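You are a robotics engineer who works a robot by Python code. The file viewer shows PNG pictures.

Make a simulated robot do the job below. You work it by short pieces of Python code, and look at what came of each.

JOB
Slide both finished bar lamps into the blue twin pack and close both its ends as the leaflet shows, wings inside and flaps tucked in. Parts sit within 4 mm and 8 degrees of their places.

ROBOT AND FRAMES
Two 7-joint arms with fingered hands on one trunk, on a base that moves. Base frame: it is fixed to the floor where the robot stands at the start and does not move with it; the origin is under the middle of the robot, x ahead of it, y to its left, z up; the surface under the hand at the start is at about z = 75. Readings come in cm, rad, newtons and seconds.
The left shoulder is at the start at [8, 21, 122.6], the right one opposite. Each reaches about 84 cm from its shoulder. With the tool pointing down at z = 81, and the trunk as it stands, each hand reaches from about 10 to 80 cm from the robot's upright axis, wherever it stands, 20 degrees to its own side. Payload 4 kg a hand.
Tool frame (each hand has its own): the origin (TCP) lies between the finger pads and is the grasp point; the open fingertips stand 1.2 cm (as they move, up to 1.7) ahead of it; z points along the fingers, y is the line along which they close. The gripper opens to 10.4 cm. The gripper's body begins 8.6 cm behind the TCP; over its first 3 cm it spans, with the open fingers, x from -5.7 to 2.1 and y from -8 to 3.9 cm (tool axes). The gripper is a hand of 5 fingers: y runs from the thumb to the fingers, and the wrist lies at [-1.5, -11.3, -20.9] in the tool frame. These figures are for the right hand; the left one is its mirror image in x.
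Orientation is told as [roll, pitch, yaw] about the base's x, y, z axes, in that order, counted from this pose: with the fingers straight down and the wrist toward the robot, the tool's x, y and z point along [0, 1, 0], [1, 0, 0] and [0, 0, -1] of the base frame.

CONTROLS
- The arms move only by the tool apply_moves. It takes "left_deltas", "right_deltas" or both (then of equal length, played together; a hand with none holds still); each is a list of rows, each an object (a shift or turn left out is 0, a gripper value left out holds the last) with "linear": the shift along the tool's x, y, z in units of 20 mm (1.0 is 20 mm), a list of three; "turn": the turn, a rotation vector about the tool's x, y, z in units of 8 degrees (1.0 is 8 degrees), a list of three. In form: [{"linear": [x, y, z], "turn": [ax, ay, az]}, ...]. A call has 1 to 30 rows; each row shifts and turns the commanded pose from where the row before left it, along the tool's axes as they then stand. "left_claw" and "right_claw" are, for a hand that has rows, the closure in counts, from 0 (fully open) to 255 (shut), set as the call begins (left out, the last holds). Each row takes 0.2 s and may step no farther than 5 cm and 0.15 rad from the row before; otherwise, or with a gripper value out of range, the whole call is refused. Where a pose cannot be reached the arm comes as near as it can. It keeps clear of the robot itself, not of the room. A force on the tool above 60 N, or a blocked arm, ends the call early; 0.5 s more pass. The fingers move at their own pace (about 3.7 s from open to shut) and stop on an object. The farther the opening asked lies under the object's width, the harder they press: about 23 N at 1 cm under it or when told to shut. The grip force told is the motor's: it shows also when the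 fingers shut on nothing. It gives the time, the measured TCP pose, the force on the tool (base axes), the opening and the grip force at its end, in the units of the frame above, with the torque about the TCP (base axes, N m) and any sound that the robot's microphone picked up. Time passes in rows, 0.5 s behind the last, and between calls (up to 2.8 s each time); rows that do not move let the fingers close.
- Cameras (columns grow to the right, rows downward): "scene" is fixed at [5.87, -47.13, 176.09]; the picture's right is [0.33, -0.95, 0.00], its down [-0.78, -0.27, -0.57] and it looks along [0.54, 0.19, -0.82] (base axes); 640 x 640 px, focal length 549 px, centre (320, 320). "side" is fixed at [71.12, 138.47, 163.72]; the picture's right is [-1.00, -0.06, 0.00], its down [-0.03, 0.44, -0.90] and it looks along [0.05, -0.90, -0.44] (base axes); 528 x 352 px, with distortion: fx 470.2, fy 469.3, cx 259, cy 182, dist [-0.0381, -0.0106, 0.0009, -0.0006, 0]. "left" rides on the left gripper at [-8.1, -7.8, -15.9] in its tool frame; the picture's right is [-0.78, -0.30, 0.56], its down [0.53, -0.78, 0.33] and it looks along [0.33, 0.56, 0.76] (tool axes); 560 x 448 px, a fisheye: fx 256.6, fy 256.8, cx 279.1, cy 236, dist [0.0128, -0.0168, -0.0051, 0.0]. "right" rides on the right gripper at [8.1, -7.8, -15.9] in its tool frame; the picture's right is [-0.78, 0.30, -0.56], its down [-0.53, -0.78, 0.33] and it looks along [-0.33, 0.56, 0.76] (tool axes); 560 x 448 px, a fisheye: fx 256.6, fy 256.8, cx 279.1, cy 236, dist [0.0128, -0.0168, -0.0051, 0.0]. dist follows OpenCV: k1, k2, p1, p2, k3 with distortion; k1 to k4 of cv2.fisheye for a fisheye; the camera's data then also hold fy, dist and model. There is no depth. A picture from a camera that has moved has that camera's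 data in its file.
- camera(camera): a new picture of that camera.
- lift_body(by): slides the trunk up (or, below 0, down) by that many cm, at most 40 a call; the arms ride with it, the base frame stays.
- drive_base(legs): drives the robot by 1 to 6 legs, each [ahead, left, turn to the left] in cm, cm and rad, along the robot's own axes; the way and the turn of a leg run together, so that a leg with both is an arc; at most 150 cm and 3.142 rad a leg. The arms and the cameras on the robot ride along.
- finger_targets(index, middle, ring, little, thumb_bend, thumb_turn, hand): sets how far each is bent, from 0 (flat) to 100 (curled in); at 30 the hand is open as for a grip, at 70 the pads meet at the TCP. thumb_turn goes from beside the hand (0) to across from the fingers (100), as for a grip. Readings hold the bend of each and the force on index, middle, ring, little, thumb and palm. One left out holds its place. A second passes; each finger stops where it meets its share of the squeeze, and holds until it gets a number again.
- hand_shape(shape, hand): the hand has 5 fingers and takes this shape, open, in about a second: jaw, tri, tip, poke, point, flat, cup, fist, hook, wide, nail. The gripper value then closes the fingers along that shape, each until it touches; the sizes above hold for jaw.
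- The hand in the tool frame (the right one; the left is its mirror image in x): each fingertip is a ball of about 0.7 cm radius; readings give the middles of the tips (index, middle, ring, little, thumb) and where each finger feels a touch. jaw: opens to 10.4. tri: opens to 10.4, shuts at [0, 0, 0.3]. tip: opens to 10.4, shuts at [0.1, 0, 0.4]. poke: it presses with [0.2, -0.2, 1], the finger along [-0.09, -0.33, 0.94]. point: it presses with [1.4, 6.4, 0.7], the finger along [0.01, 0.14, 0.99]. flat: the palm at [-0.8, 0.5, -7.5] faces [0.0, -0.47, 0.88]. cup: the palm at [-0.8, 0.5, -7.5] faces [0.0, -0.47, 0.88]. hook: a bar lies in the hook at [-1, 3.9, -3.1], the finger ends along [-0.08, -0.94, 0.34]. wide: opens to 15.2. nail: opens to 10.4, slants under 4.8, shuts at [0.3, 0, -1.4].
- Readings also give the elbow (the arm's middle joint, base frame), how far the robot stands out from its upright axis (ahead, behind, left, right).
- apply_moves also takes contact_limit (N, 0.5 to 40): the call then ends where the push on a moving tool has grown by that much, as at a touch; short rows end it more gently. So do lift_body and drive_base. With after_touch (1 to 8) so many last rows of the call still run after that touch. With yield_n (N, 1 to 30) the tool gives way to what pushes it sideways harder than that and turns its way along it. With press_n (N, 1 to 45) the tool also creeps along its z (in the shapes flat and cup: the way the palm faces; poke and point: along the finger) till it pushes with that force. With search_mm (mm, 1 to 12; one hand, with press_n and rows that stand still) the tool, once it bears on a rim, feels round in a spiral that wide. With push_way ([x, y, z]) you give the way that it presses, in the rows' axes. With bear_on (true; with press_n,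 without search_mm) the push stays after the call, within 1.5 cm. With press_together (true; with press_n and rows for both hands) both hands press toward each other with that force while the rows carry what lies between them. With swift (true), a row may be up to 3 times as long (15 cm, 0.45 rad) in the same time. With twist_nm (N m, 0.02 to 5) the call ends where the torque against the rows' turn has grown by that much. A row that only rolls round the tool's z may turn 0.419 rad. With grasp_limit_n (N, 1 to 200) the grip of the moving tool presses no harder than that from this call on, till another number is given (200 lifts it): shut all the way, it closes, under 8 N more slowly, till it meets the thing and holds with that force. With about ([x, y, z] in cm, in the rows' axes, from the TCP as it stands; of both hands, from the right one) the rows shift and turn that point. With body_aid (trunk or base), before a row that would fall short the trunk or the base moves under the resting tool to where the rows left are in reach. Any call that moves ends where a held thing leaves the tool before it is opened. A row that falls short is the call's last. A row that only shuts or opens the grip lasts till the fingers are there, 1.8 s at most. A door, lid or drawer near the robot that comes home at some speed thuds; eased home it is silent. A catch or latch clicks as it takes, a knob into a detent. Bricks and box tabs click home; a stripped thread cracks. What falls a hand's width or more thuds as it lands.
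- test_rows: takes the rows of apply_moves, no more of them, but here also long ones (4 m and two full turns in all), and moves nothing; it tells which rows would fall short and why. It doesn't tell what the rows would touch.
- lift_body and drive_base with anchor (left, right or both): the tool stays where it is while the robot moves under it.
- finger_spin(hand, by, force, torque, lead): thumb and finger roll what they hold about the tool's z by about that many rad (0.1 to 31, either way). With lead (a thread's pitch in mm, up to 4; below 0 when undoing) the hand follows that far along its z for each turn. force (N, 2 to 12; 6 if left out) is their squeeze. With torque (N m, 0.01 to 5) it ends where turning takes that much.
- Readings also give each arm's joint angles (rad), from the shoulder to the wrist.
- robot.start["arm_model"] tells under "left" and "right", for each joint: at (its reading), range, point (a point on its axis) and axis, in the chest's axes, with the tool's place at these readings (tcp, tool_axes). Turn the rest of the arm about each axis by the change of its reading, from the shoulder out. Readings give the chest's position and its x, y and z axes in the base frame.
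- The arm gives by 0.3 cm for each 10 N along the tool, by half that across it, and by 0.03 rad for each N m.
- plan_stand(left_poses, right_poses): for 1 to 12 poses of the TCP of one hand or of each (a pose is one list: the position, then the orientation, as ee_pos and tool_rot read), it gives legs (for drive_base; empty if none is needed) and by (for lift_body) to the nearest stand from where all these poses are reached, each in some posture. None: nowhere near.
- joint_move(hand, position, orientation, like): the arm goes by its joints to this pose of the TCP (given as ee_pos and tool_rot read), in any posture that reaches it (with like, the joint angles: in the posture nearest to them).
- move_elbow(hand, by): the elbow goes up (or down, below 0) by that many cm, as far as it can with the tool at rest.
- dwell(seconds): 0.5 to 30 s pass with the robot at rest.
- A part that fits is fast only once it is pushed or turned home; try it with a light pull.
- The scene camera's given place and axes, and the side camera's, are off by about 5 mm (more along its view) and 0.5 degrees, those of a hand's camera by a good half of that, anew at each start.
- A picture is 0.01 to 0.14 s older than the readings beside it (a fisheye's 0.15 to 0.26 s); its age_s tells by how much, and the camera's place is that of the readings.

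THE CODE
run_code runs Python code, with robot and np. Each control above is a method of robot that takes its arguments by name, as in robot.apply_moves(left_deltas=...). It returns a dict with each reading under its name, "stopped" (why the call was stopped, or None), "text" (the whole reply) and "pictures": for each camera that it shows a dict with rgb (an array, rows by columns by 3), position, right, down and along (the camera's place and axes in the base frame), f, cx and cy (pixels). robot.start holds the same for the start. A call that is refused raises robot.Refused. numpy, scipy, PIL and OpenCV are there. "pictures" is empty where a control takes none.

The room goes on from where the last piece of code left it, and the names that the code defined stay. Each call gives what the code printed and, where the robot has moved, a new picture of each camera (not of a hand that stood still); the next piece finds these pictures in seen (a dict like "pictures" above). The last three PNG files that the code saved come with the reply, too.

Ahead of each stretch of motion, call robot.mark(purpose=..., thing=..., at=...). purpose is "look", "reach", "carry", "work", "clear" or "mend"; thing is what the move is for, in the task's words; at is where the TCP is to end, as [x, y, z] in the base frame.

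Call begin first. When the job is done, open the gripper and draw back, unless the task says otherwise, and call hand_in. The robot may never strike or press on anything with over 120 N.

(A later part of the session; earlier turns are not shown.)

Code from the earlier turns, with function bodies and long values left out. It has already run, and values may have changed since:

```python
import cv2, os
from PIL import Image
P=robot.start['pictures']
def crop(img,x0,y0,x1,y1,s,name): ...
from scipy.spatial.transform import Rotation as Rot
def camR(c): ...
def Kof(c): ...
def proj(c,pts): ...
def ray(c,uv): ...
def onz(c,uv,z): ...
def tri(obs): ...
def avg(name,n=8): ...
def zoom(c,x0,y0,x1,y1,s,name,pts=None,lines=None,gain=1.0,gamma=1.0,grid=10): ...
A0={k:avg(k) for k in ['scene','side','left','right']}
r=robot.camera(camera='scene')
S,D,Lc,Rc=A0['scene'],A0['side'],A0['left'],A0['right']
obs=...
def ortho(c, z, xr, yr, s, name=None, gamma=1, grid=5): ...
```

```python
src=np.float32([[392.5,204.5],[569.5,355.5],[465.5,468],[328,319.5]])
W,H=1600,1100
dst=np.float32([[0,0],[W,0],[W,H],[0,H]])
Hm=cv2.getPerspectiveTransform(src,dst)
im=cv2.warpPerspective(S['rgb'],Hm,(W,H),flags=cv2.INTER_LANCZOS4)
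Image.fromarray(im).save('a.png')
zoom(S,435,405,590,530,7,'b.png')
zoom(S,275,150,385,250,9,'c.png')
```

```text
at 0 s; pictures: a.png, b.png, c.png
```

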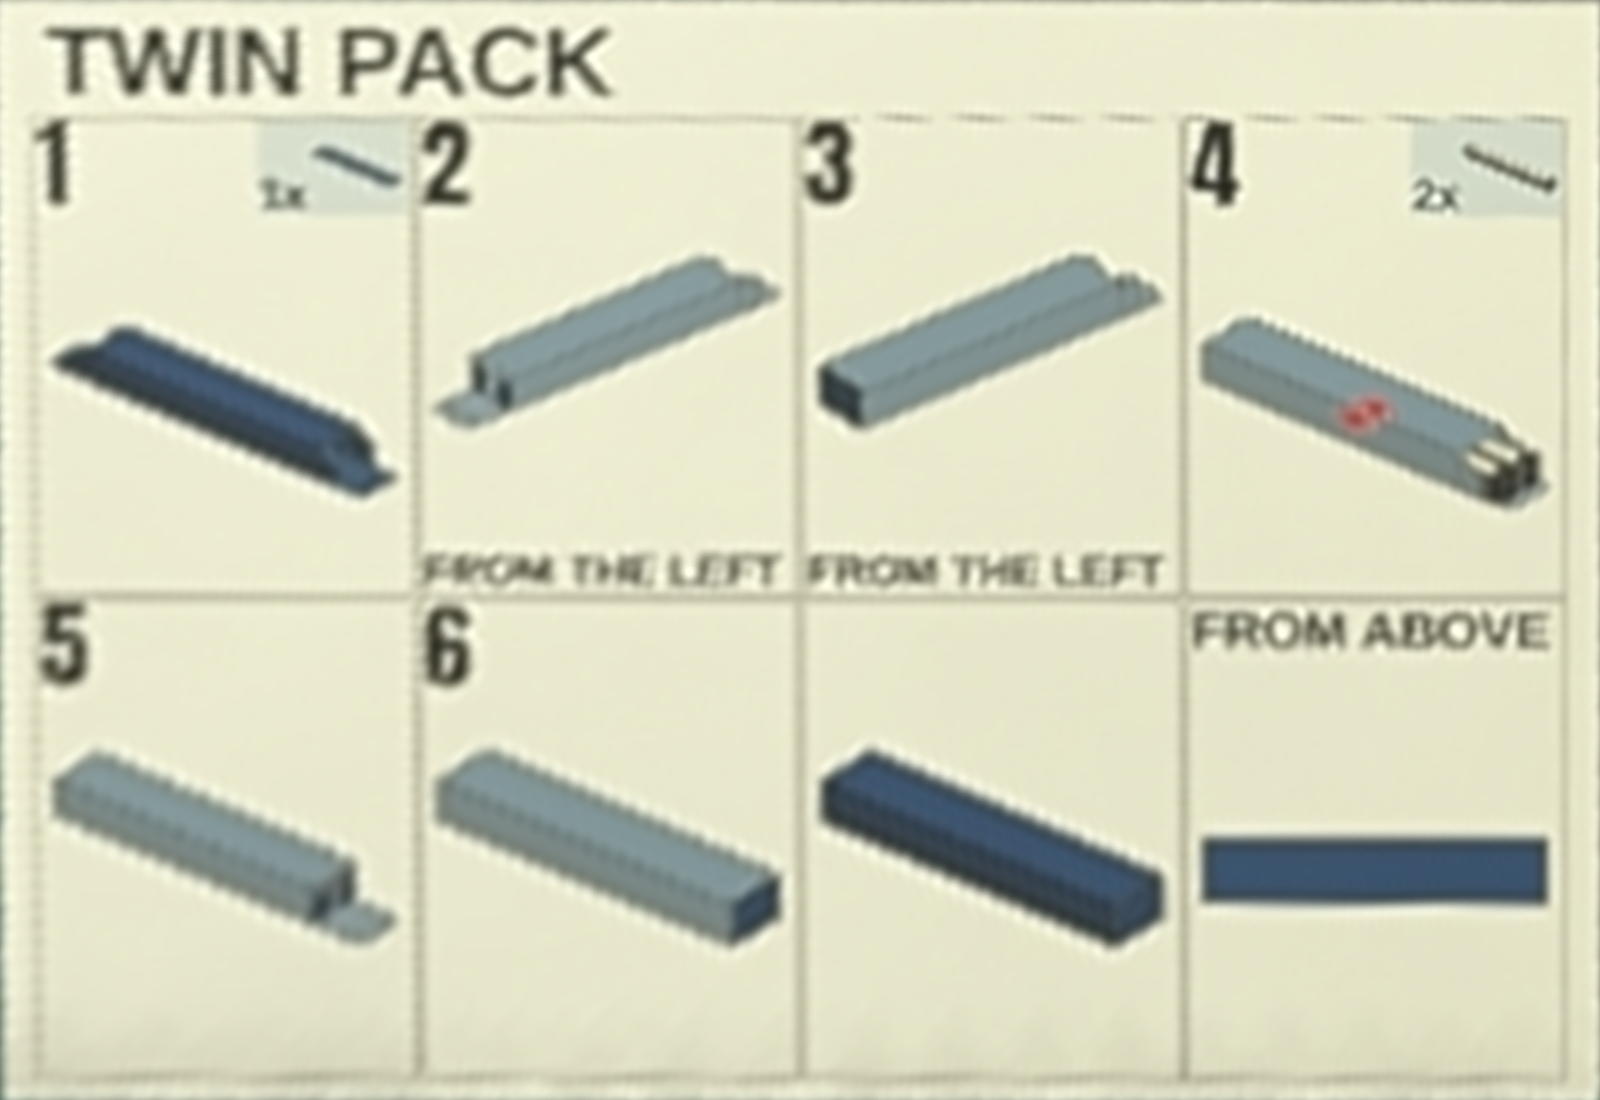

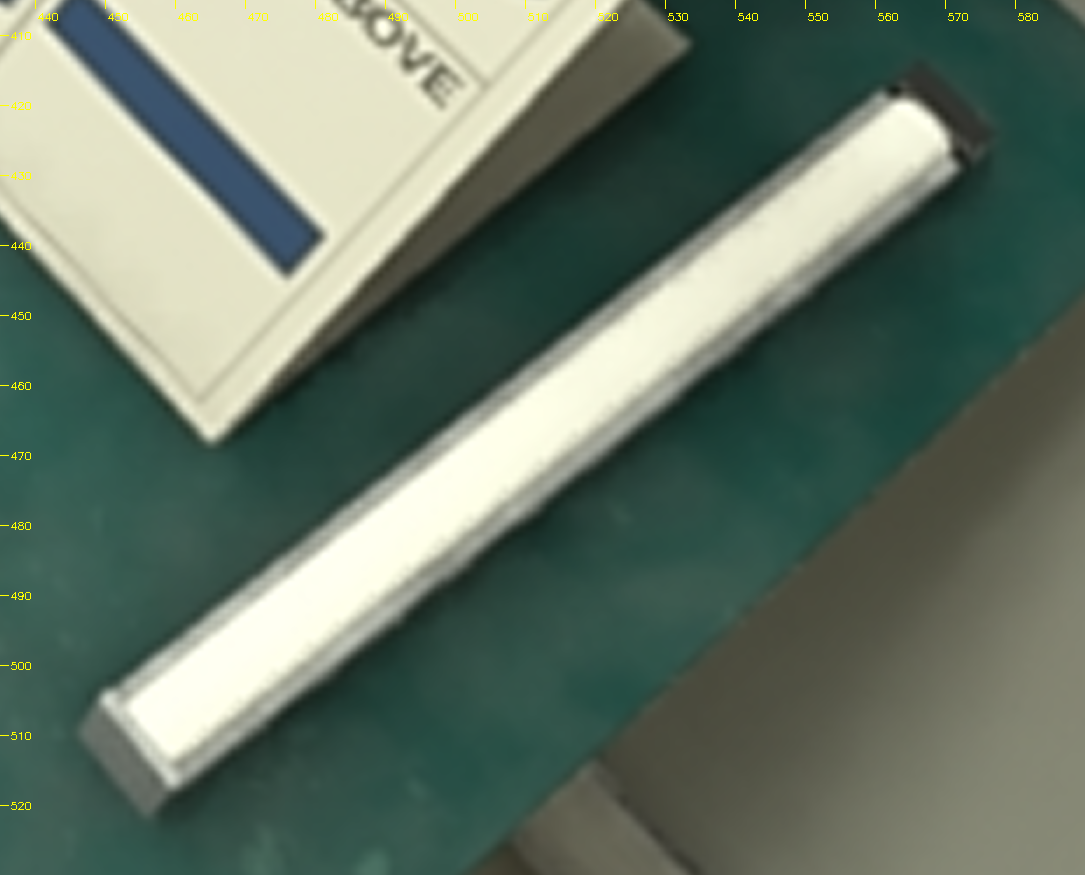

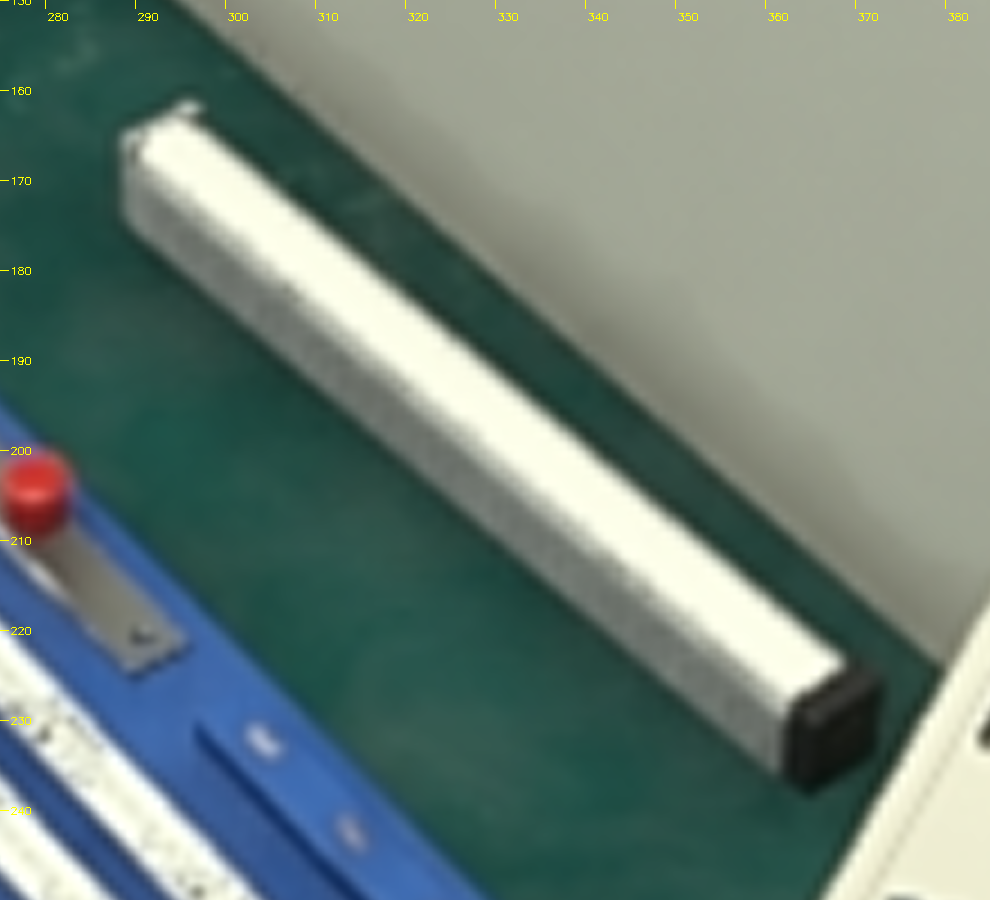

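```python
zoom(S,210,180,350,330,7,'a.png')
zoom(Rc,195,55,335,195,7,'b.png')
zoom(D,115,160,295,260,7,'c.png')
```

```text
at 0 s; pictures: a.png, b.png, c.png
```

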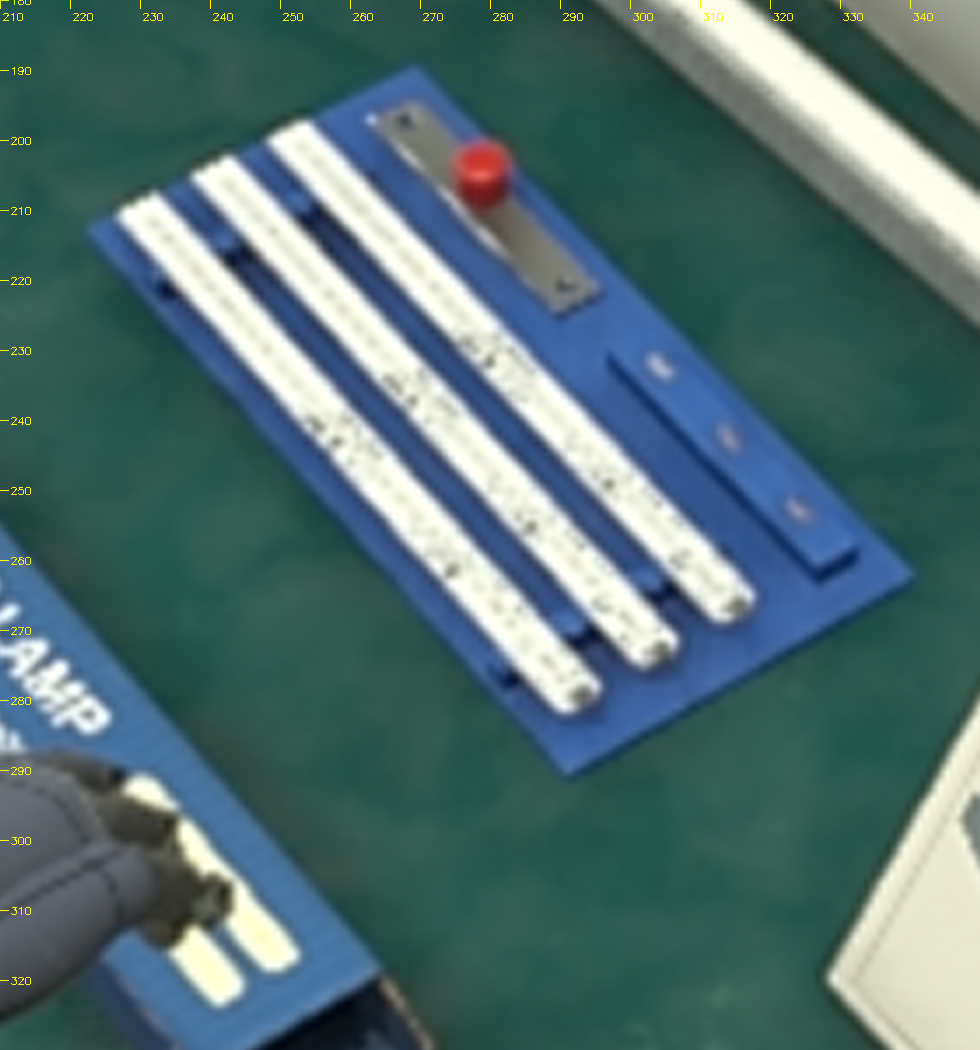

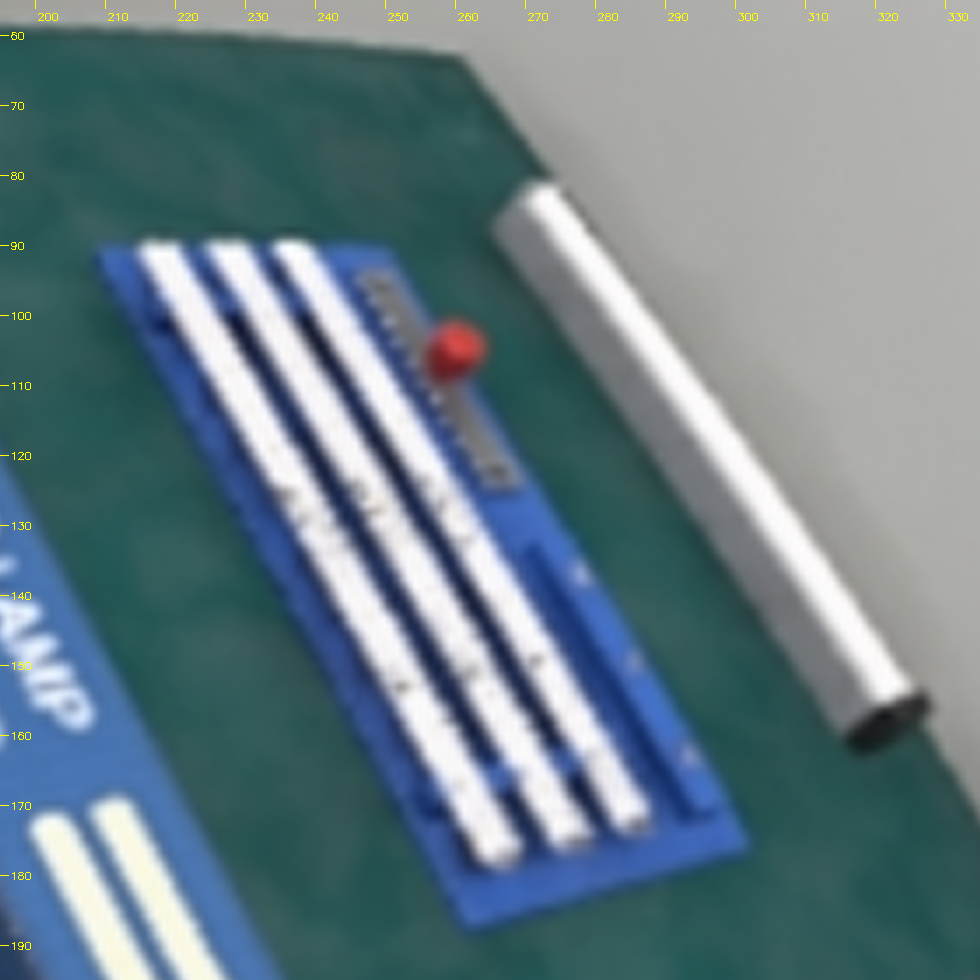

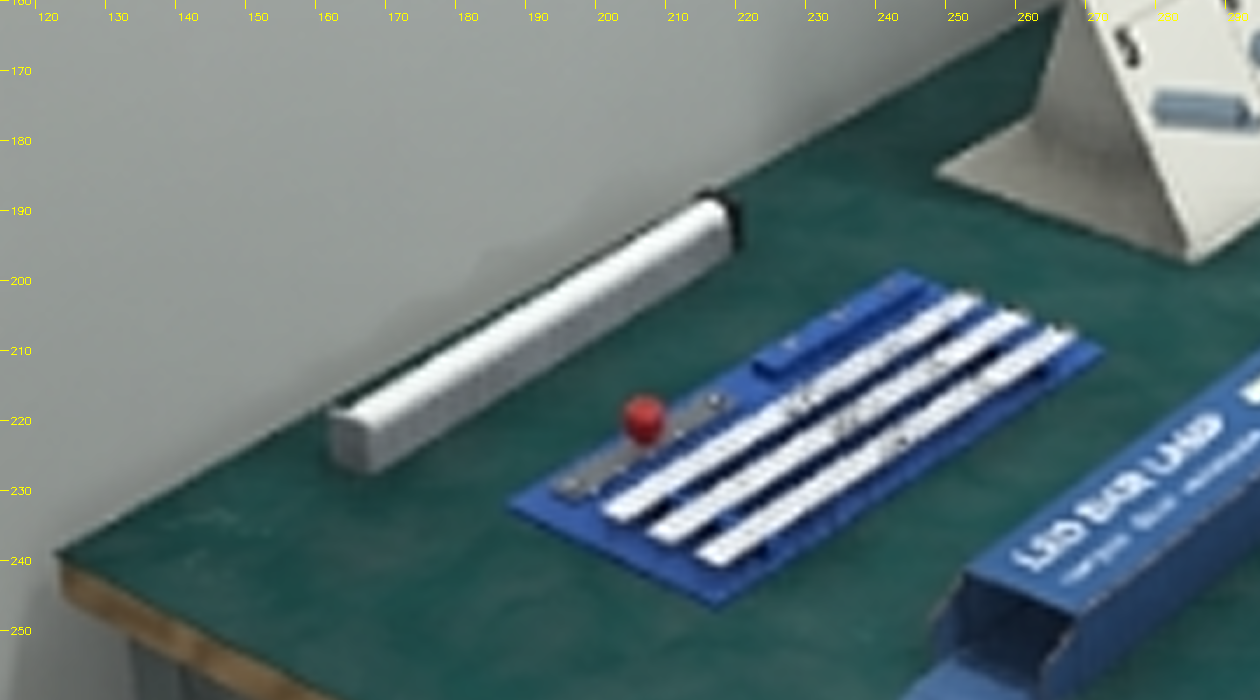

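```python
PSI=np.radians(-33.4)
RT=Rot.from_euler('z',PSI).as_matrix()   # table frame -> base
def T2B(p): return np.asarray(p,float)@RT.T
def B2T(p): return np.asarray(p,float)@RT
def camT(c):
    d=dict(c)
    for k in ['position','right','down','along']: d[k]=B2T(c[k])
    return d
ortho(camT(S),0,(-30,130),(-80,120),5,'a.png',grid=10);
ortho(camT(D),0,(-30,130),(-80,120),5,'b.png',grid=10);
ortho(camT(Lc),0,(-30,130),(-80,120),5,'c.png',grid=10);
```

```text
at 0 s; pictures: a.png, b.png, c.png
```

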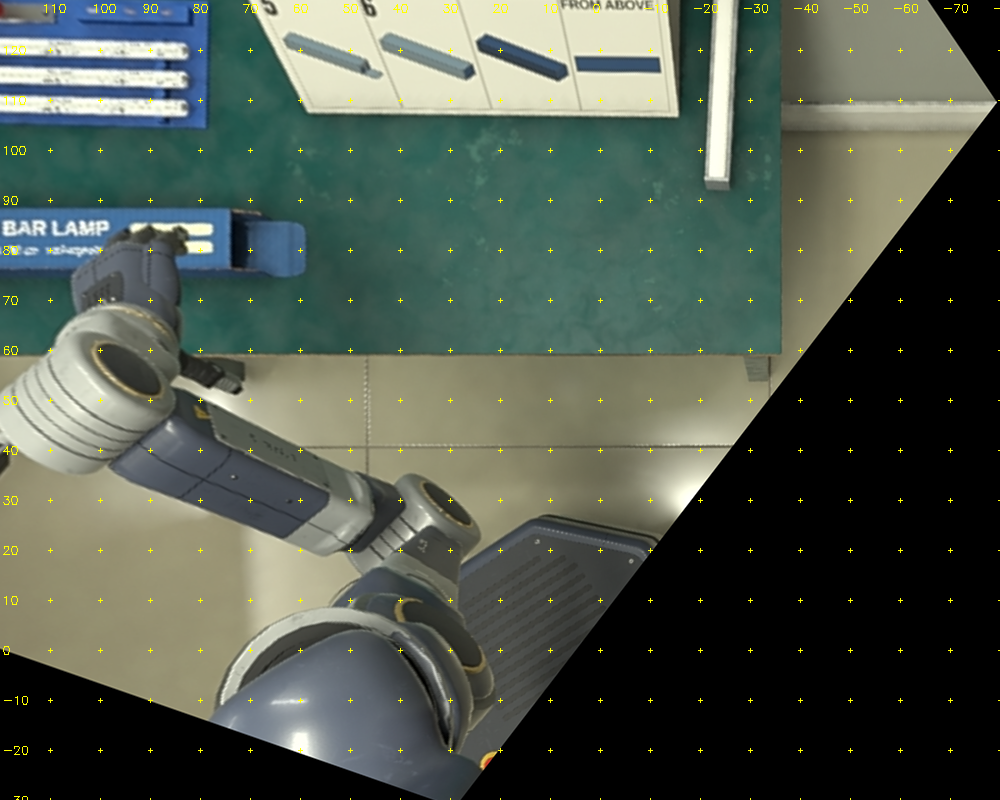

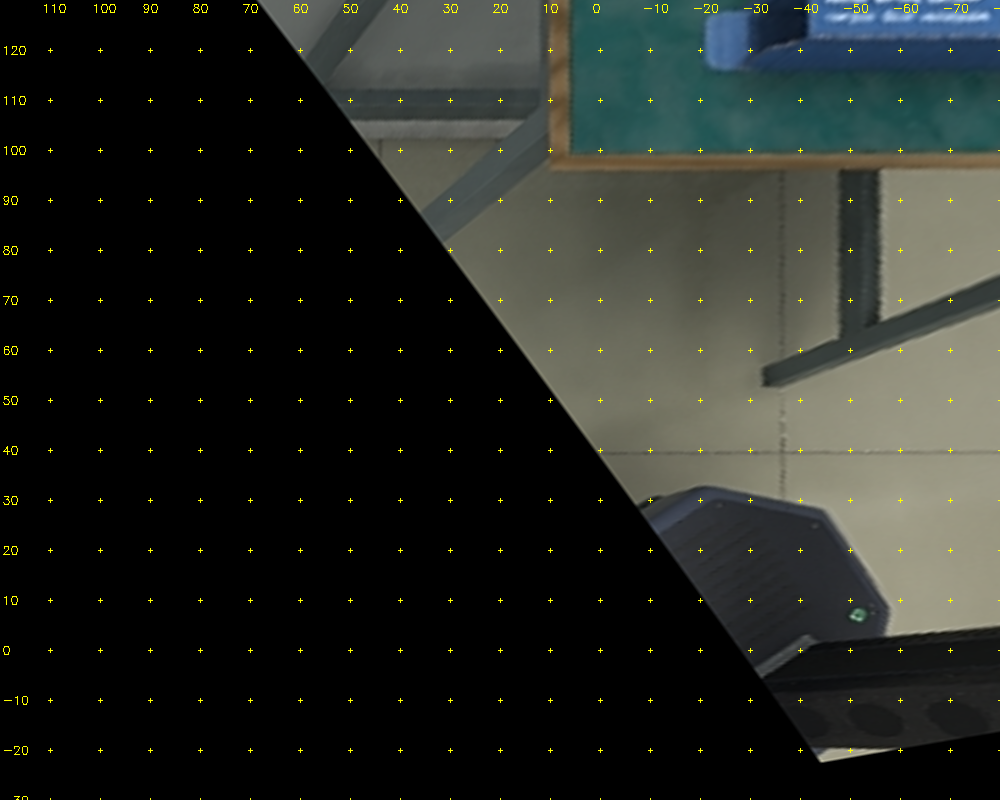

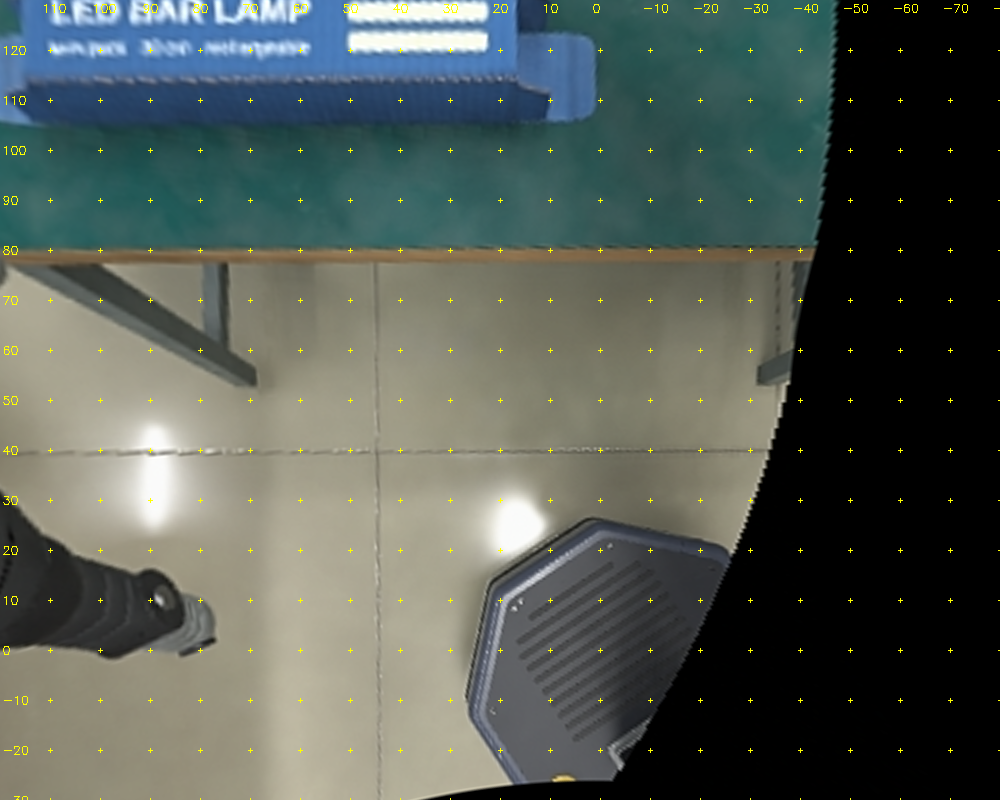

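```python
from scipy.optimize import least_squares
np.set_printoptions(suppress=True,precision=2,linewidth=150)
CT={'S':camT(S),'D':camT(D),'L':camT(Lc),'R':camT(Rc)}
OB={'RN':{'S':(239,334),'R':(217,226),'L':(449.2,151.5)},
'RF':{'S':(264.5,318.5),'R':(246,215),'L':(443,123.3)},
'LN':{'S':(166,245),'R':(155,97),'L':(291,173),'D':(269,248)},
'LF':{'S':(189.5,232),'R':(181,93.3),'L':(294.5,148.5),'D':(252.5,241.5)},
'tNL':{'S':(222,212.7),'R':(208.3,90.4),'L':(294.4,127.6),'D':(217.2,246.3)},
'tFL':{'S':(269.3,189.1),'R':(250.3,90.1),'L':(302.2,92),'D':(187.3,231.6)},
'tFR':{'S':(340.8,262),'R':(302,176),'L':(406.2,67.4),'D':(244,198.2)},
'tNR':{'S':(291,290.8),'R':(261.8,187.8),'L':(413.6,104.4),'D':(273.2,209.8)},
'knob':{'S':(278.7,203),'R':(260.8,103.5),'L':(321.6,82.8),'D':(206.9,218.2)},
'lfBL':{'S':(328,319.7),'L':(460.8,93.8),'D':(285,197.7)},
'tabFL':{'R':(261,63),'D':(122.5,239),'S':(280.5,138.5)},
'h1':{'S':(267.7,197.1),'L':(308.2,92.6),'D':(196.6,229.4)},
'h2':{'S':(290.3,220.8),'L':(342.2,83.9),'D':(217,217.2),'R':(266,122.4)},
'lfTL':{'S':(392.8,204.7),'D':(256.5,127)},
'lfTR':{'S':(569.5,355.3),'D':(312.4,102.7)},
'lfBR':{'S':(465.2,468.3),'D':(337.8,163.8)},
}
def pert(c,x):
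    d=dict(c); Rm=Rot.from_rotvec(x[3:6]).as_matrix()
    d['position']=np.array(c['position'])+x[:3]
    for k in ['right','down','along']: d[k]=Rm@c[k]
    return d
names=list(OB); cn=list(CT)
p0=np.array([tri([(CT[c],uv) for c,uv in OB[n].items()])[0] for n in names])
sig={'S':(0.4,np.radians(0.4)),'D':(0.4,np.radians(0.4)),'L':(0.22,np.radians(0.22)),'R':(0.22,np.radians(0.22))}
def res(x):
    cs={c:pert(CT[c],x[6*i:6*i+6]) for i,c in enumerate(cn)}; pts=x[24:].reshape(-1,3); r=[]
    for n,p in zip(names,pts):
        for c,uv in OB[n].items(): r+=list((proj(cs[c],p)-uv)/0.5)
    for i,c in enumerate(cn): r+=list(x[6*i:6*i+3]/sig[c][0])+list(x[6*i+3:6*i+6]/sig[c][1])
    return np.array(r)
sol=least_squares(res,np.r_[np.zeros(24),p0.ravel()],loss='soft_l1')
print(np.sqrt((sol.fun**2).mean()),np.abs(sol.fun).max())
CORR={c:sol.x[6*i:6*i+6] for i,c in enumerate(cn)}
for c in cn: print(c,CORR[c][:3],np.degrees(CORR[c][3:]))
for n,p in zip(names,sol.x[24:].reshape(-1,3)): print(n,p)
C0={c:pert(CT[c],CORR[c]) for c in cn}
ortho(C0['S'],75,(40,110),(-45,80),10,'a.png');
ims=[ortho(C0[c],75.1,(50,68),(12,66),22,gamma=0.7,grid=2) for c in 'SLR']
Image.fromarray(np.vstack(ims)).save('b.png')
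```

```text
0.36683016696954596 1.5108894870179483
S [-0.31 -0.36 -0.1 ] [-0.44  0.13  0.05]
D [ 0.02 -0.01 -0.08] [0.1  0.03 0.18]
L [0.15 0.01 0.02] [-0.03 -0.05  0.07]
R [-0.06  0.09  0.03] [ 0.03  0.1  -0.03]
RN [55.16 22.96 79.39]
RF [61.62 22.91 79.41]
LN [55.07 54.25 79.3 ]
LF [61.49 54.5  79.37]
tNL [72.72 59.08 75.34]
tFL [87.07 58.72 75.59]
tFR [86.45 27.83 75.54]
tNR [72.05 28.12 75.36]
knob [84.78 50.86 78.02]
lfBL [74.02 16.68 75.16]
tabFL [102.08  74.82  74.88]
h1 [84.92 56.14 76.01]
h2 [84.63 45.67 75.99]
lfTL [ 88.85  16.26 101.53]
lfTR [ 88.74 -25.58 101.37]
lfBR [ 73.71 -25.5   75.02]
at 0 s; pictures: a.png, b.png
```

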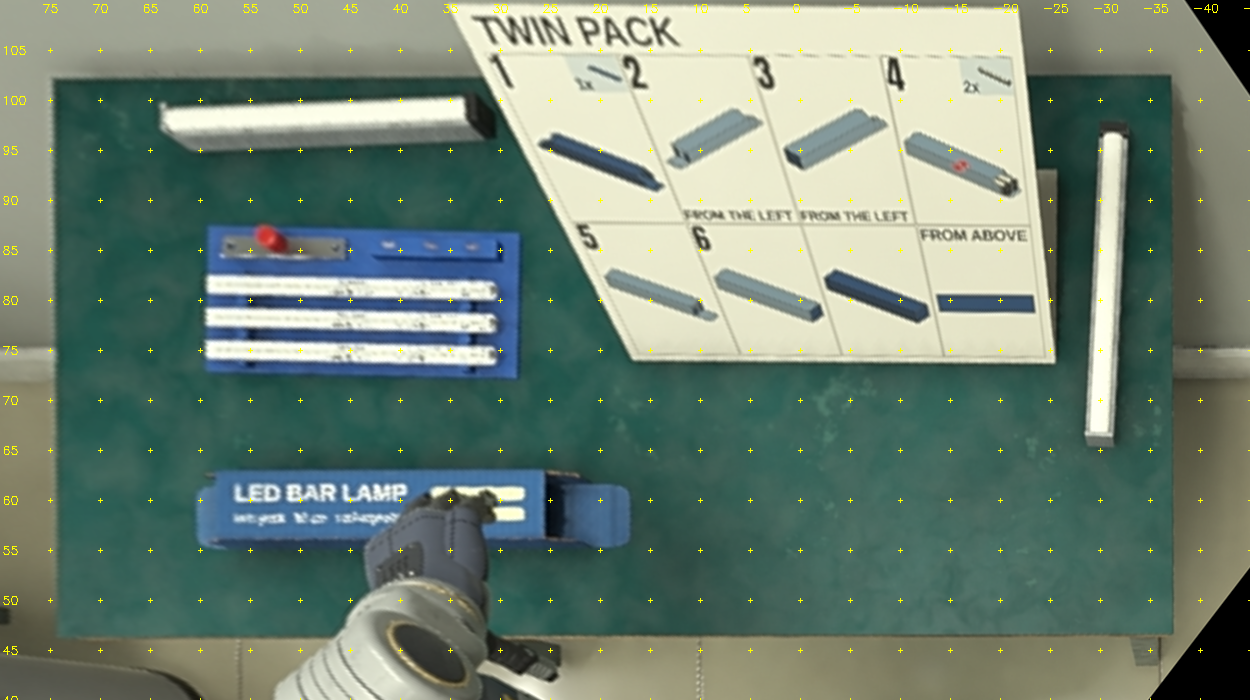

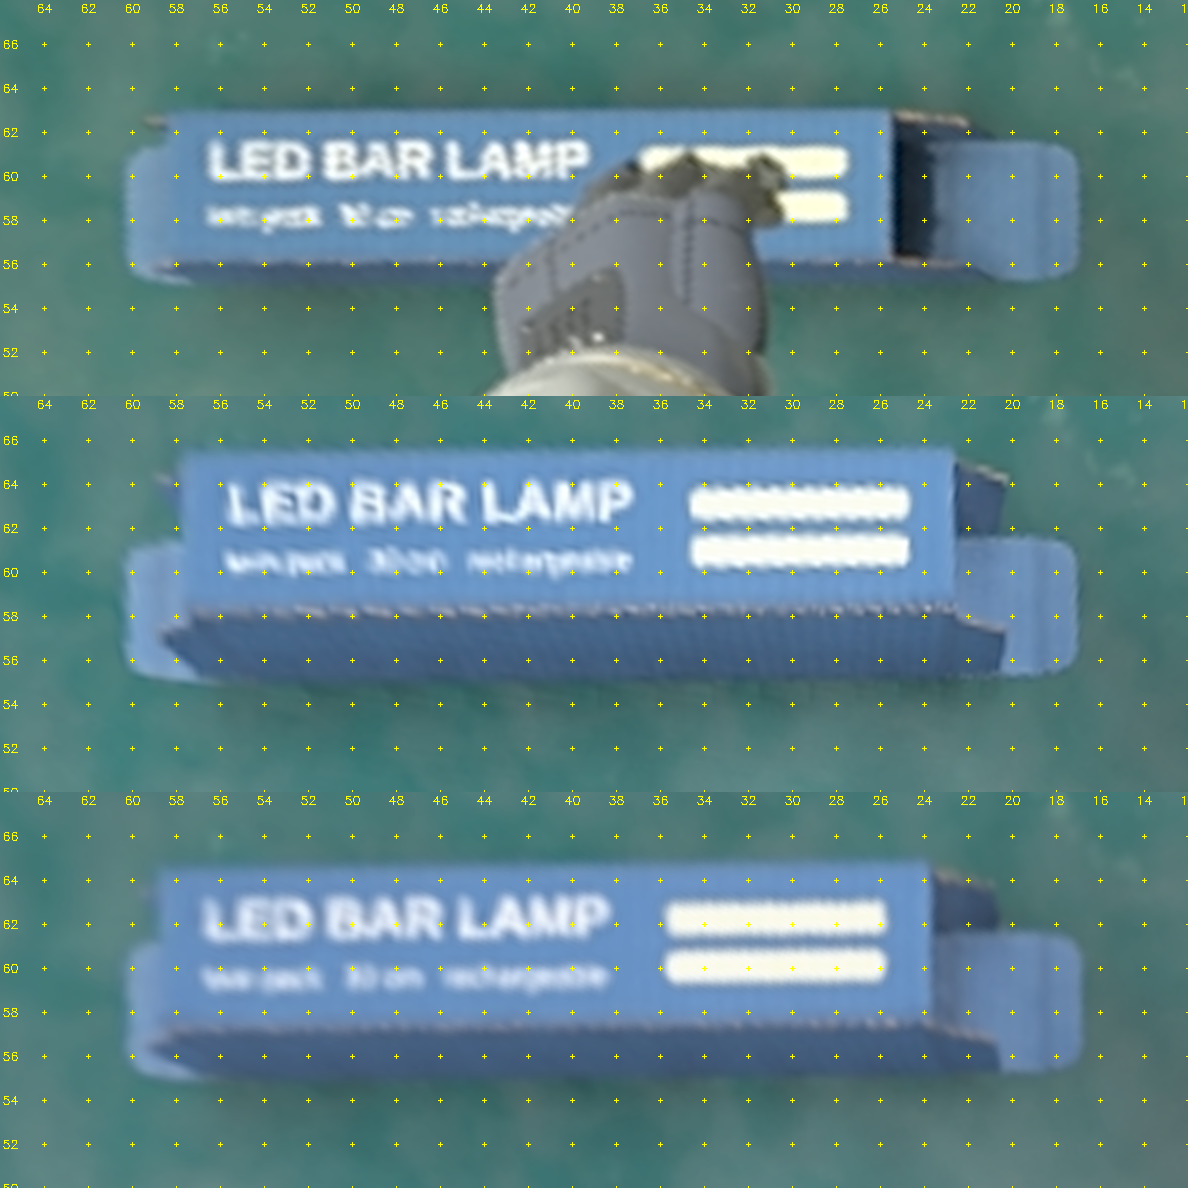

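```python
BOX=dict(c=np.array([58.33,38.65,75.05]),R=np.eye(3),L=31.4,W=6.5,H=4.3,lid=4.25,tuck=1.6,wing=2.4)
def endpt(B,e,s,h,w):  # e=+1 left end, -1 right end; w along +X'
    return B['c']+B['R']@np.array([w,e*(B['L']/2+s),h])
def boxlines(B,ends={1:(90,0,0,0),-1:(90,0,0,0)},body=True):
    W,H=B['W']/2,B['H']; Ls=[]
    if body:
        for e in (1,-1): Ls.append([endpt(B,e,0,h,w) for h,w in [(0,-W),(H,-W),(H,W),(0,W),(0,-W)]])
        for h,w in [(0,-W),(H,-W),(H,W)]: Ls.append([endpt(B,1,0,h,w),endpt(B,-1,0,h,w)])
    for e,(th,ph,wn,wf) in ends.items():
        if th is not None:
            th=np.radians(th);ph=np.radians(ph)
            c=np.array([0,0.08])+B['lid']*np.array([np.sin(th),np.cos(th)]); d=np.array([np.sin(th-ph),np.cos(th-ph)])
            w=W-0.1
            Ls.append([endpt(B,e,0,0.08,-w),endpt(B,e,*c,-w),endpt(B,e,*c,w),endpt(B,e,0,0.08,w)])
            t=B['tuck']; w=W-0.25
            Ls.append([endpt(B,e,*c,-w),endpt(B,e,*(c+d*t*0.55),-w+0.05),endpt(B,e,*(c+d*t),-w+0.7),endpt(B,e,*(c+d*t),w-0.7),endpt(B,e,*(c+d*t*0.55),w-0.05),endpt(B,e,*c,w)])
        for sg,a in ((-1,wn),(1,wf)):
            if a is None: continue
            a=np.radians(a); l=B['wing']; w0=sg*(W-0.08); s=l*np.cos(a); w1=w0-sg*l*np.sin(a)
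            Ls.append([endpt(B,e,0,0.3,w0),endpt(B,e,s,0.9,w1),endpt(B,e,s,H-0.9,w1),endpt(B,e,0,H-0.3,w0)])
    return Ls
zoom(C0['L'],425,110,490,175,14,'a.png',lines=boxlines(BOX),gamma=0.7)
zoom(C0['R'],195,195,260,270,14,'b.png',lines=boxlines(BOX),gamma=0.7)
zoom(C0['R'],220,180,400,390,5,'c.png',gamma=0.6)
```

```text
at 0 s; pictures: a.png, b.png, c.png
```

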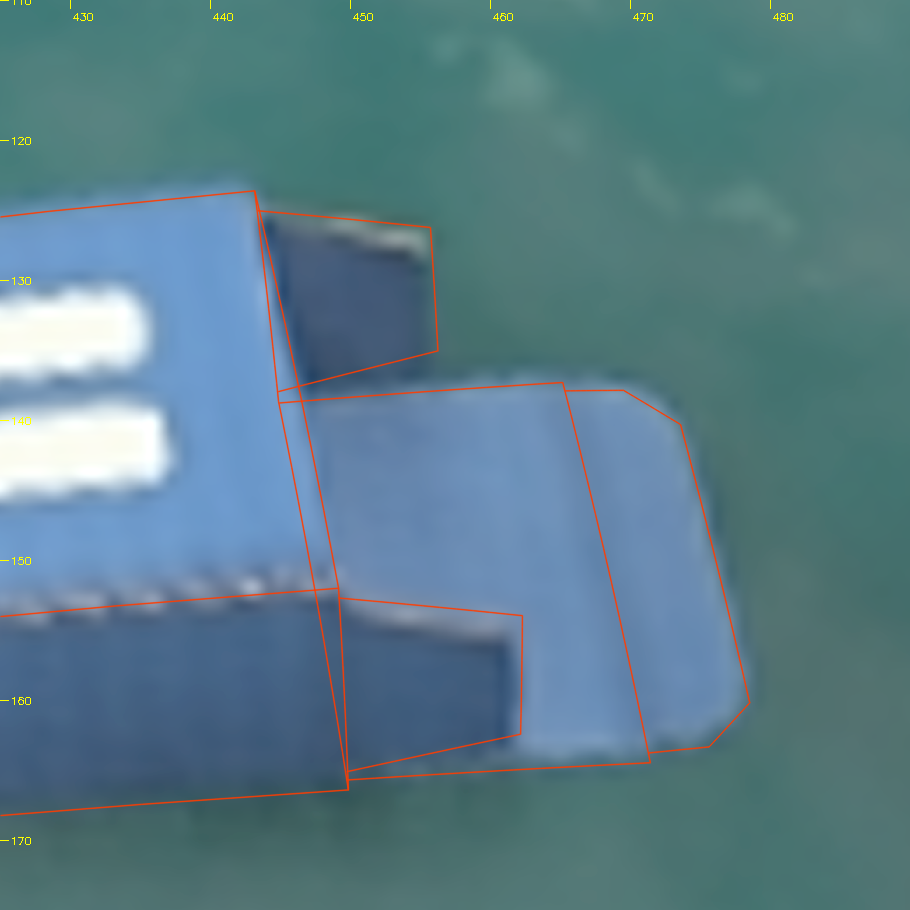

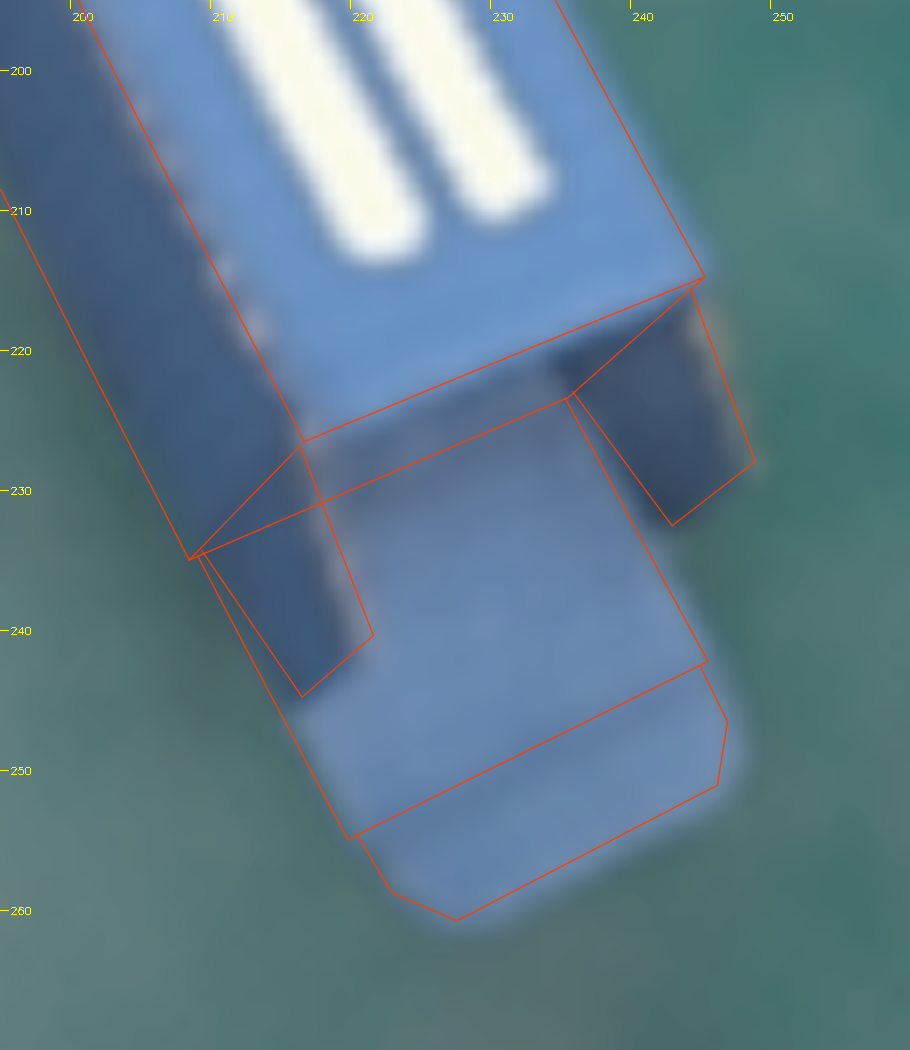

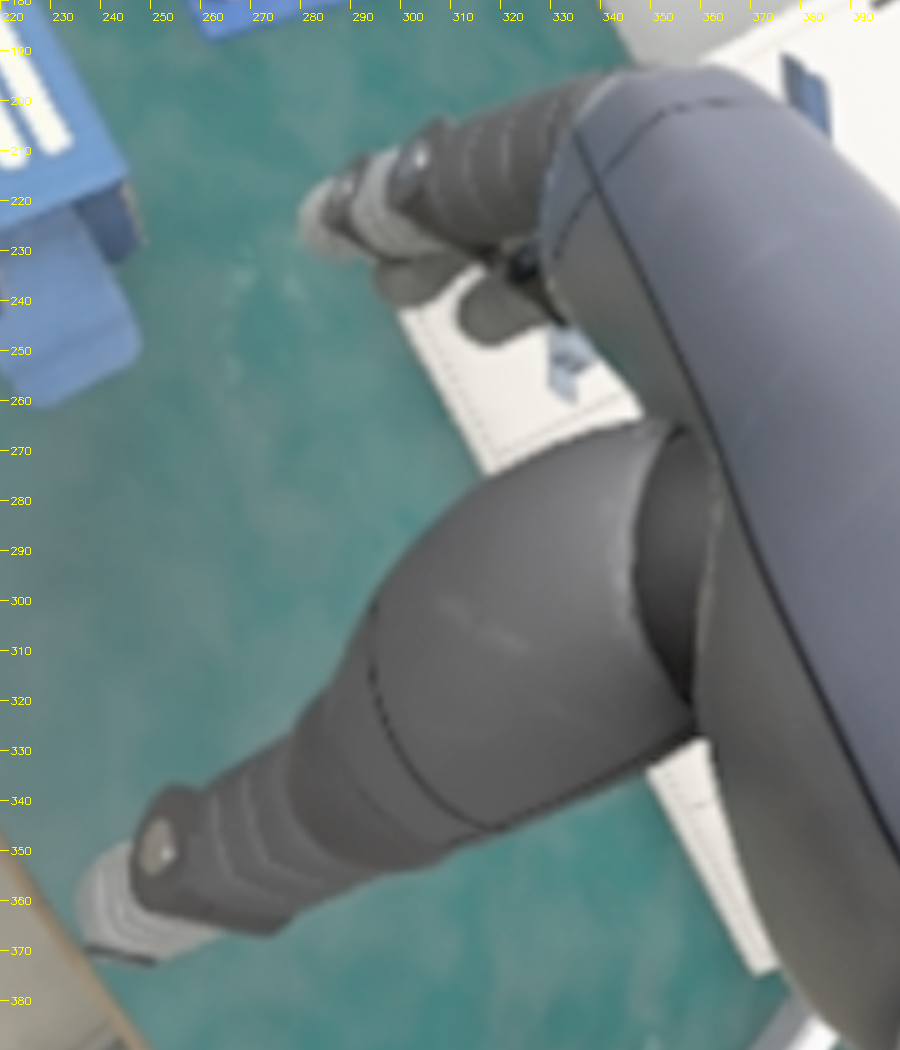

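```python
AM=robot.start['arm_model']
R0=np.array([[0,1,0],[1,0,0],[0,0,-1]],float).T
def rpy2R(rpy): return Rot.from_euler('xyz',rpy).as_matrix()@R0
def R2rpy(R): return Rot.from_matrix(R@R0.T).as_euler('xyz')
def ori(roll=0,pitch=0,yaw=0): return rpy2R(np.radians([roll,pitch,yaw]))
def fk(h,q,full=False):
    m=AM[h]; R=np.eye(3); t=np.zeros(3); pts=[];axs=[]
    for i in range(7):
        a=np.array(m['axis'][i]);a=a/np.linalg.norm(a); p=np.array(m['point'][i])
        pts.append(R@p+t); axs.append(R@a)
        Ri=Rot.from_rotvec(a*(q[i]-m['at'][i])).as_matrix()
        t=R@(p-Ri@p)+t; R=R@Ri
    P_=R@np.array(m['tcp'])+t; Rt=R@np.array(m['tool_axes']).T
    return (P_,Rt,np.array(pts),np.array(axs)) if full else (P_,Rt)
def ik(h,p,R,q0=None,it=80):
    m=AM[h]; rg=np.array(m['range']); q=np.array(m['at'] if q0 is None else q0,float)
    for k in range(it):
        P_,Rt,pts,axs=fk(h,q,True)
        e=np.r_[(p-P_)/30,Rot.from_matrix(R@Rt.T).as_rotvec()]
        if np.linalg.norm(e)<1e-4: break
        J=np.vstack([np.cross(axs,P_-pts).T/30,axs.T])
        w=np.clip(np.minimum(q-rg[:,0],rg[:,1]-q)/0.4,0.05,1)
        dq=w*(J.T@np.linalg.solve((J*w)@J.T+1e-3*np.eye(6),e))
        dq*=min(1,0.2/np.abs(dq).max()); q=np.clip(q+dq,rg[:,0]+0.01,rg[:,1]-0.01)
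    return q,np.linalg.norm(e[:3])*30,np.linalg.norm(e[3:]),pts[3],np.minimum(q-rg[:,0],rg[:,1]-q).min()
poses=[('L work','left',(58.3,57,79),ori(-40)),('L low','left',(58.3,61,77),ori(-40)),('R hold','right',(58.3,44,77.5),ori()),
('lamp1','right',(96.8,44,76.8),ori(0,-10,2)),('ins','right',(59.8,8,77),ori()),('push0','right',(56.3,-5,77.5),ori(20)),('push1','right',(56.3,22,77.5),ori(20)),
('L hold','left',(58.3,36,77.5),ori()),('R work','right',(58.3,20,79),ori(40))]
def evalstand(st,poses):
    x,y,hd,z=st; Rb=Rot.from_euler('z',np.radians(hd)).as_matrix(); c=np.array([x,y,z])
    print('stand',st)
    for n,h,p,R in poses:
        q,ep,er,el,mg=ik(h,Rb.T@(np.array(p)-c),Rb.T@R)
        print('  %-7s'%n,q,'err %.1f %.2f'%(ep,er),'elbow',(Rb@el+c).round(0),'margin %.2f'%mg)
evalstand((22,38,0,122.5),poses)
evalstand((24,42,0,122.5),poses)
evalstand((22,44,0,118),poses)
l2=[('lamp2','right',(79,-30.6,76.8),ori(0,0,90)),('lamp2p','right',(79,-30.6,76.8),ori(0,-15,90)),('lamp2up','right',(76,-31,84),ori(0,-15,90))]
for st in [(24,-5,0,122.5),(24,0,0,122.5),(24,-10,0,122.5),(26,-5,15,122.5),(24,0,-15,122.5)]: evalstand(st,l2)
import shutil; print(shutil.which('gcc'),os.cpu_count())
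```

```text
stand (22, 38, 0, 122.5)
  L work  [ 0.2  -0.25  0.33  1.74  0.98 -1.27 -0.46] err 0.0 0.00 elbow [21. 57. 94.] margin 0.74
  L low   [ 0.28 -0.16  0.41  1.61  0.98 -1.37 -0.6 ] err 0.0 0.00 elbow [24. 56. 93.] margin 0.63
  R hold  [-0.62  0.12 -0.39  1.59 -0.51 -1.36  1.04] err 0.0 0.00 elbow [32. 17. 93.] margin 0.65
  lamp1   [-0.48  1.23 -0.3   0.04 -0.55 -0.34  1.11] err 14.2 0.29 elbow [ 55.  29. 111.] margin 0.01
  ins     [ 0.12 -0.23  0.32  1.86  0.36 -1.06 -0.49] err 0.0 0.00 elbow [21. 19. 94.] margin 0.70
  push0   [ 0.56  0.26  0.69  1.42  0.56 -1.68 -1.07] err 0.0 0.00 elbow [36. 15. 93.] margin 0.33
  push1   [-0.11 -0.45  0.21  1.95  0.51 -0.91 -0.13] err 0.0 0.00 elbow [15. 16. 96.] margin 0.61
  L hold  [-0.45  0.   -0.45  1.7  -0.51 -1.3   0.93] err 0.0 0.00 elbow [29. 61. 93.] margin 0.71
  R work  [ 0.05 -0.28  0.4   1.76  1.   -1.2  -0.42] err 0.0 0.00 elbow [20. 18. 94.] margin 0.80
stand (24, 42, 0, 122.5)
  L work  [ 0.11 -0.39  0.26  1.83  0.99 -1.11 -0.39] err 0.0 0.00 elbow [19. 61. 95.] margin 0.74
  L low   [ 0.19 -0.31  0.35  1.71  1.03 -1.23 -0.54] err 0.0 0.00 elbow [21. 60. 94.] margin 0.78
  R hold  [-0.57 -0.04 -0.37  1.74 -0.54 -1.32  0.97] err 0.0 0.00 elbow [30. 19. 93.] margin 0.69
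  lamp1   [-0.4   1.12 -0.23  0.04 -0.5  -0.39  0.94] err 4.3 0.09 elbow [ 56.  31. 108.] margin 0.01
  ins     [ 0.19 -0.22  0.43  1.84  0.48 -1.13 -0.68] err 0.0 0.00 elbow [24. 23. 94.] margin 0.72
  push0   [ 0.69  0.37  0.72  1.31  0.47 -1.75 -1.19] err 0.0 0.00 elbow [40. 16. 94.] margin 0.26
  push1   [-0.04 -0.49  0.33  1.96  0.69 -0.97 -0.34] err 0.0 0.00 elbow [16. 21. 97.] margin 0.60
  L hold  [-0.55  0.08 -0.52  1.63 -0.52 -1.39  1.09] err 0.0 0.00 elbow [33. 63. 92.] margin 0.62
  R work  [ 0.13 -0.26  0.52  1.73  1.03 -1.36 -0.53] err 0.0 0.00 elbow [23. 23. 94.] margin 0.65
stand (22, 44, 0, 118)
  L work  [ 0.08 -0.33  0.21  1.95  0.87 -1.16 -0.19] err 0.0 0.00 elbow [18. 64. 90.] margin 0.61
  L low   [ 0.17 -0.28  0.29  1.85  0.94 -1.25 -0.35] err 0.0 0.00 elbow [20. 63. 90.] margin 0.72
  R hold  [-0.53 -0.01 -0.31  1.86 -0.48 -1.41  0.81] err 0.0 0.00 elbow [28. 21. 88.] margin 0.59
  lamp1   [-0.35  1.17 -0.18  0.04 -0.36 -0.46  0.71] err 0.8 0.02 elbow [ 55.  32. 105.] margin 0.01
  ins     [ 0.27 -0.06  0.43  1.88  0.43 -1.33 -0.69] err 0.0 0.00 elbow [27. 25. 88.] margin 0.68
  push0   [ 0.75  0.48  0.64  1.32  0.44 -1.82 -1.11] err 0.0 0.00 elbow [40. 15. 91.] margin 0.18
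  push1   [ 0.06 -0.36  0.37  2.04  0.67 -1.22 -0.34] err 0.0 0.00 elbow [18. 24. 91.] margin 0.52
  L hold  [-0.6   0.23 -0.48  1.64 -0.46 -1.53  1.04] err 0.0 0.00 elbow [34. 63. 88.] margin 0.48
  R work  [ 0.19 -0.12  0.55  1.79  0.96 -1.54 -0.44] err 0.0 0.00 elbow [25. 25. 88.] margin 0.47
stand (24, -5, 0, 122.5)
  lamp2   [ 0.31  0.86  0.01  0.52  0.6  -1.6  -1.94] err 0.0 0.00 elbow [ 52. -33. 101.] margin 0.40
  lamp2p  [ 0.41  1.07  0.07  0.04  0.74 -1.56 -2.19] err 0.8 0.03 elbow [ 55. -36. 106.] margin 0.01
  lamp2up [ 0.41  0.81  0.08  0.72  0.78 -1.9  -1.9 ] err 0.0 0.00 elbow [ 51. -34. 100.] margin 0.11
stand (24, 0, 0, 122.5)
  lamp2   [ 0.4   0.97  0.02  0.32  0.56 -1.58 -2.06] err 0.0 0.00 elbow [ 54. -30. 104.] margin 0.29
  lamp2p  [ 0.49  1.15  0.08  0.04  0.68 -1.55 -2.27] err 5.1 0.17 elbow [ 55. -33. 108.] margin 0.01
  lamp2up [ 0.5   0.93  0.08  0.52  0.73 -1.9  -2.02] err 0.0 0.00 elbow [ 52. -32. 103.] margin 0.10
stand (24, -10, 0, 122.5)
  lamp2   [ 0.22  0.79 -0.    0.63  0.63 -1.59 -1.83] err 0.0 0.00 elbow [ 51. -35. 100.] margin 0.42
  lamp2p  [ 0.31  0.91  0.06  0.31  0.79 -1.6  -2.05] err 0.0 0.00 elbow [ 53. -38. 103.] margin 0.27
  lamp2up [ 0.31  0.73  0.08  0.85  0.82 -1.87 -1.8 ] err 0.0 0.00 elbow [ 50. -36.  99.] margin 0.14
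stand (26, -5, 15, 122.5)
  lamp2   [ 0.59  0.61  0.2   0.93  0.47 -1.82 -1.99] err 0.0 0.00 elbow [ 54. -28.  97.] margin 0.19
  lamp2p  [ 0.69  0.72  0.24  0.64  0.6  -1.86 -2.12] err 0.0 0.00 elbow [ 56. -30.  99.] margin 0.15
  lamp2up [ 0.94  0.62 -0.23  1.03  1.   -2.   -1.82] err 0.0 0.00 elbow [ 51. -34.  97.] margin 0.01
stand (24, 0, -15, 122.5)
  lamp2   [ 0.08  1.24 -0.06  0.04  0.68 -1.35 -2.14] err 7.5 0.23 elbow [ 52. -32. 111.] margin 0.01
  lamp2p  [ 0.16  1.29  0.    0.04  0.81 -1.43 -2.3 ] err 13.2 0.42 elbow [ 52. -34. 112.] margin 0.01
  lamp2up [ 0.19  1.23 -0.02  0.04  0.81 -1.65 -2.15] err 2.5 0.09 elbow [ 51. -34. 111.] margin 0.01
None 2
at 0 s; pictures: none, as the robot has not moved
```

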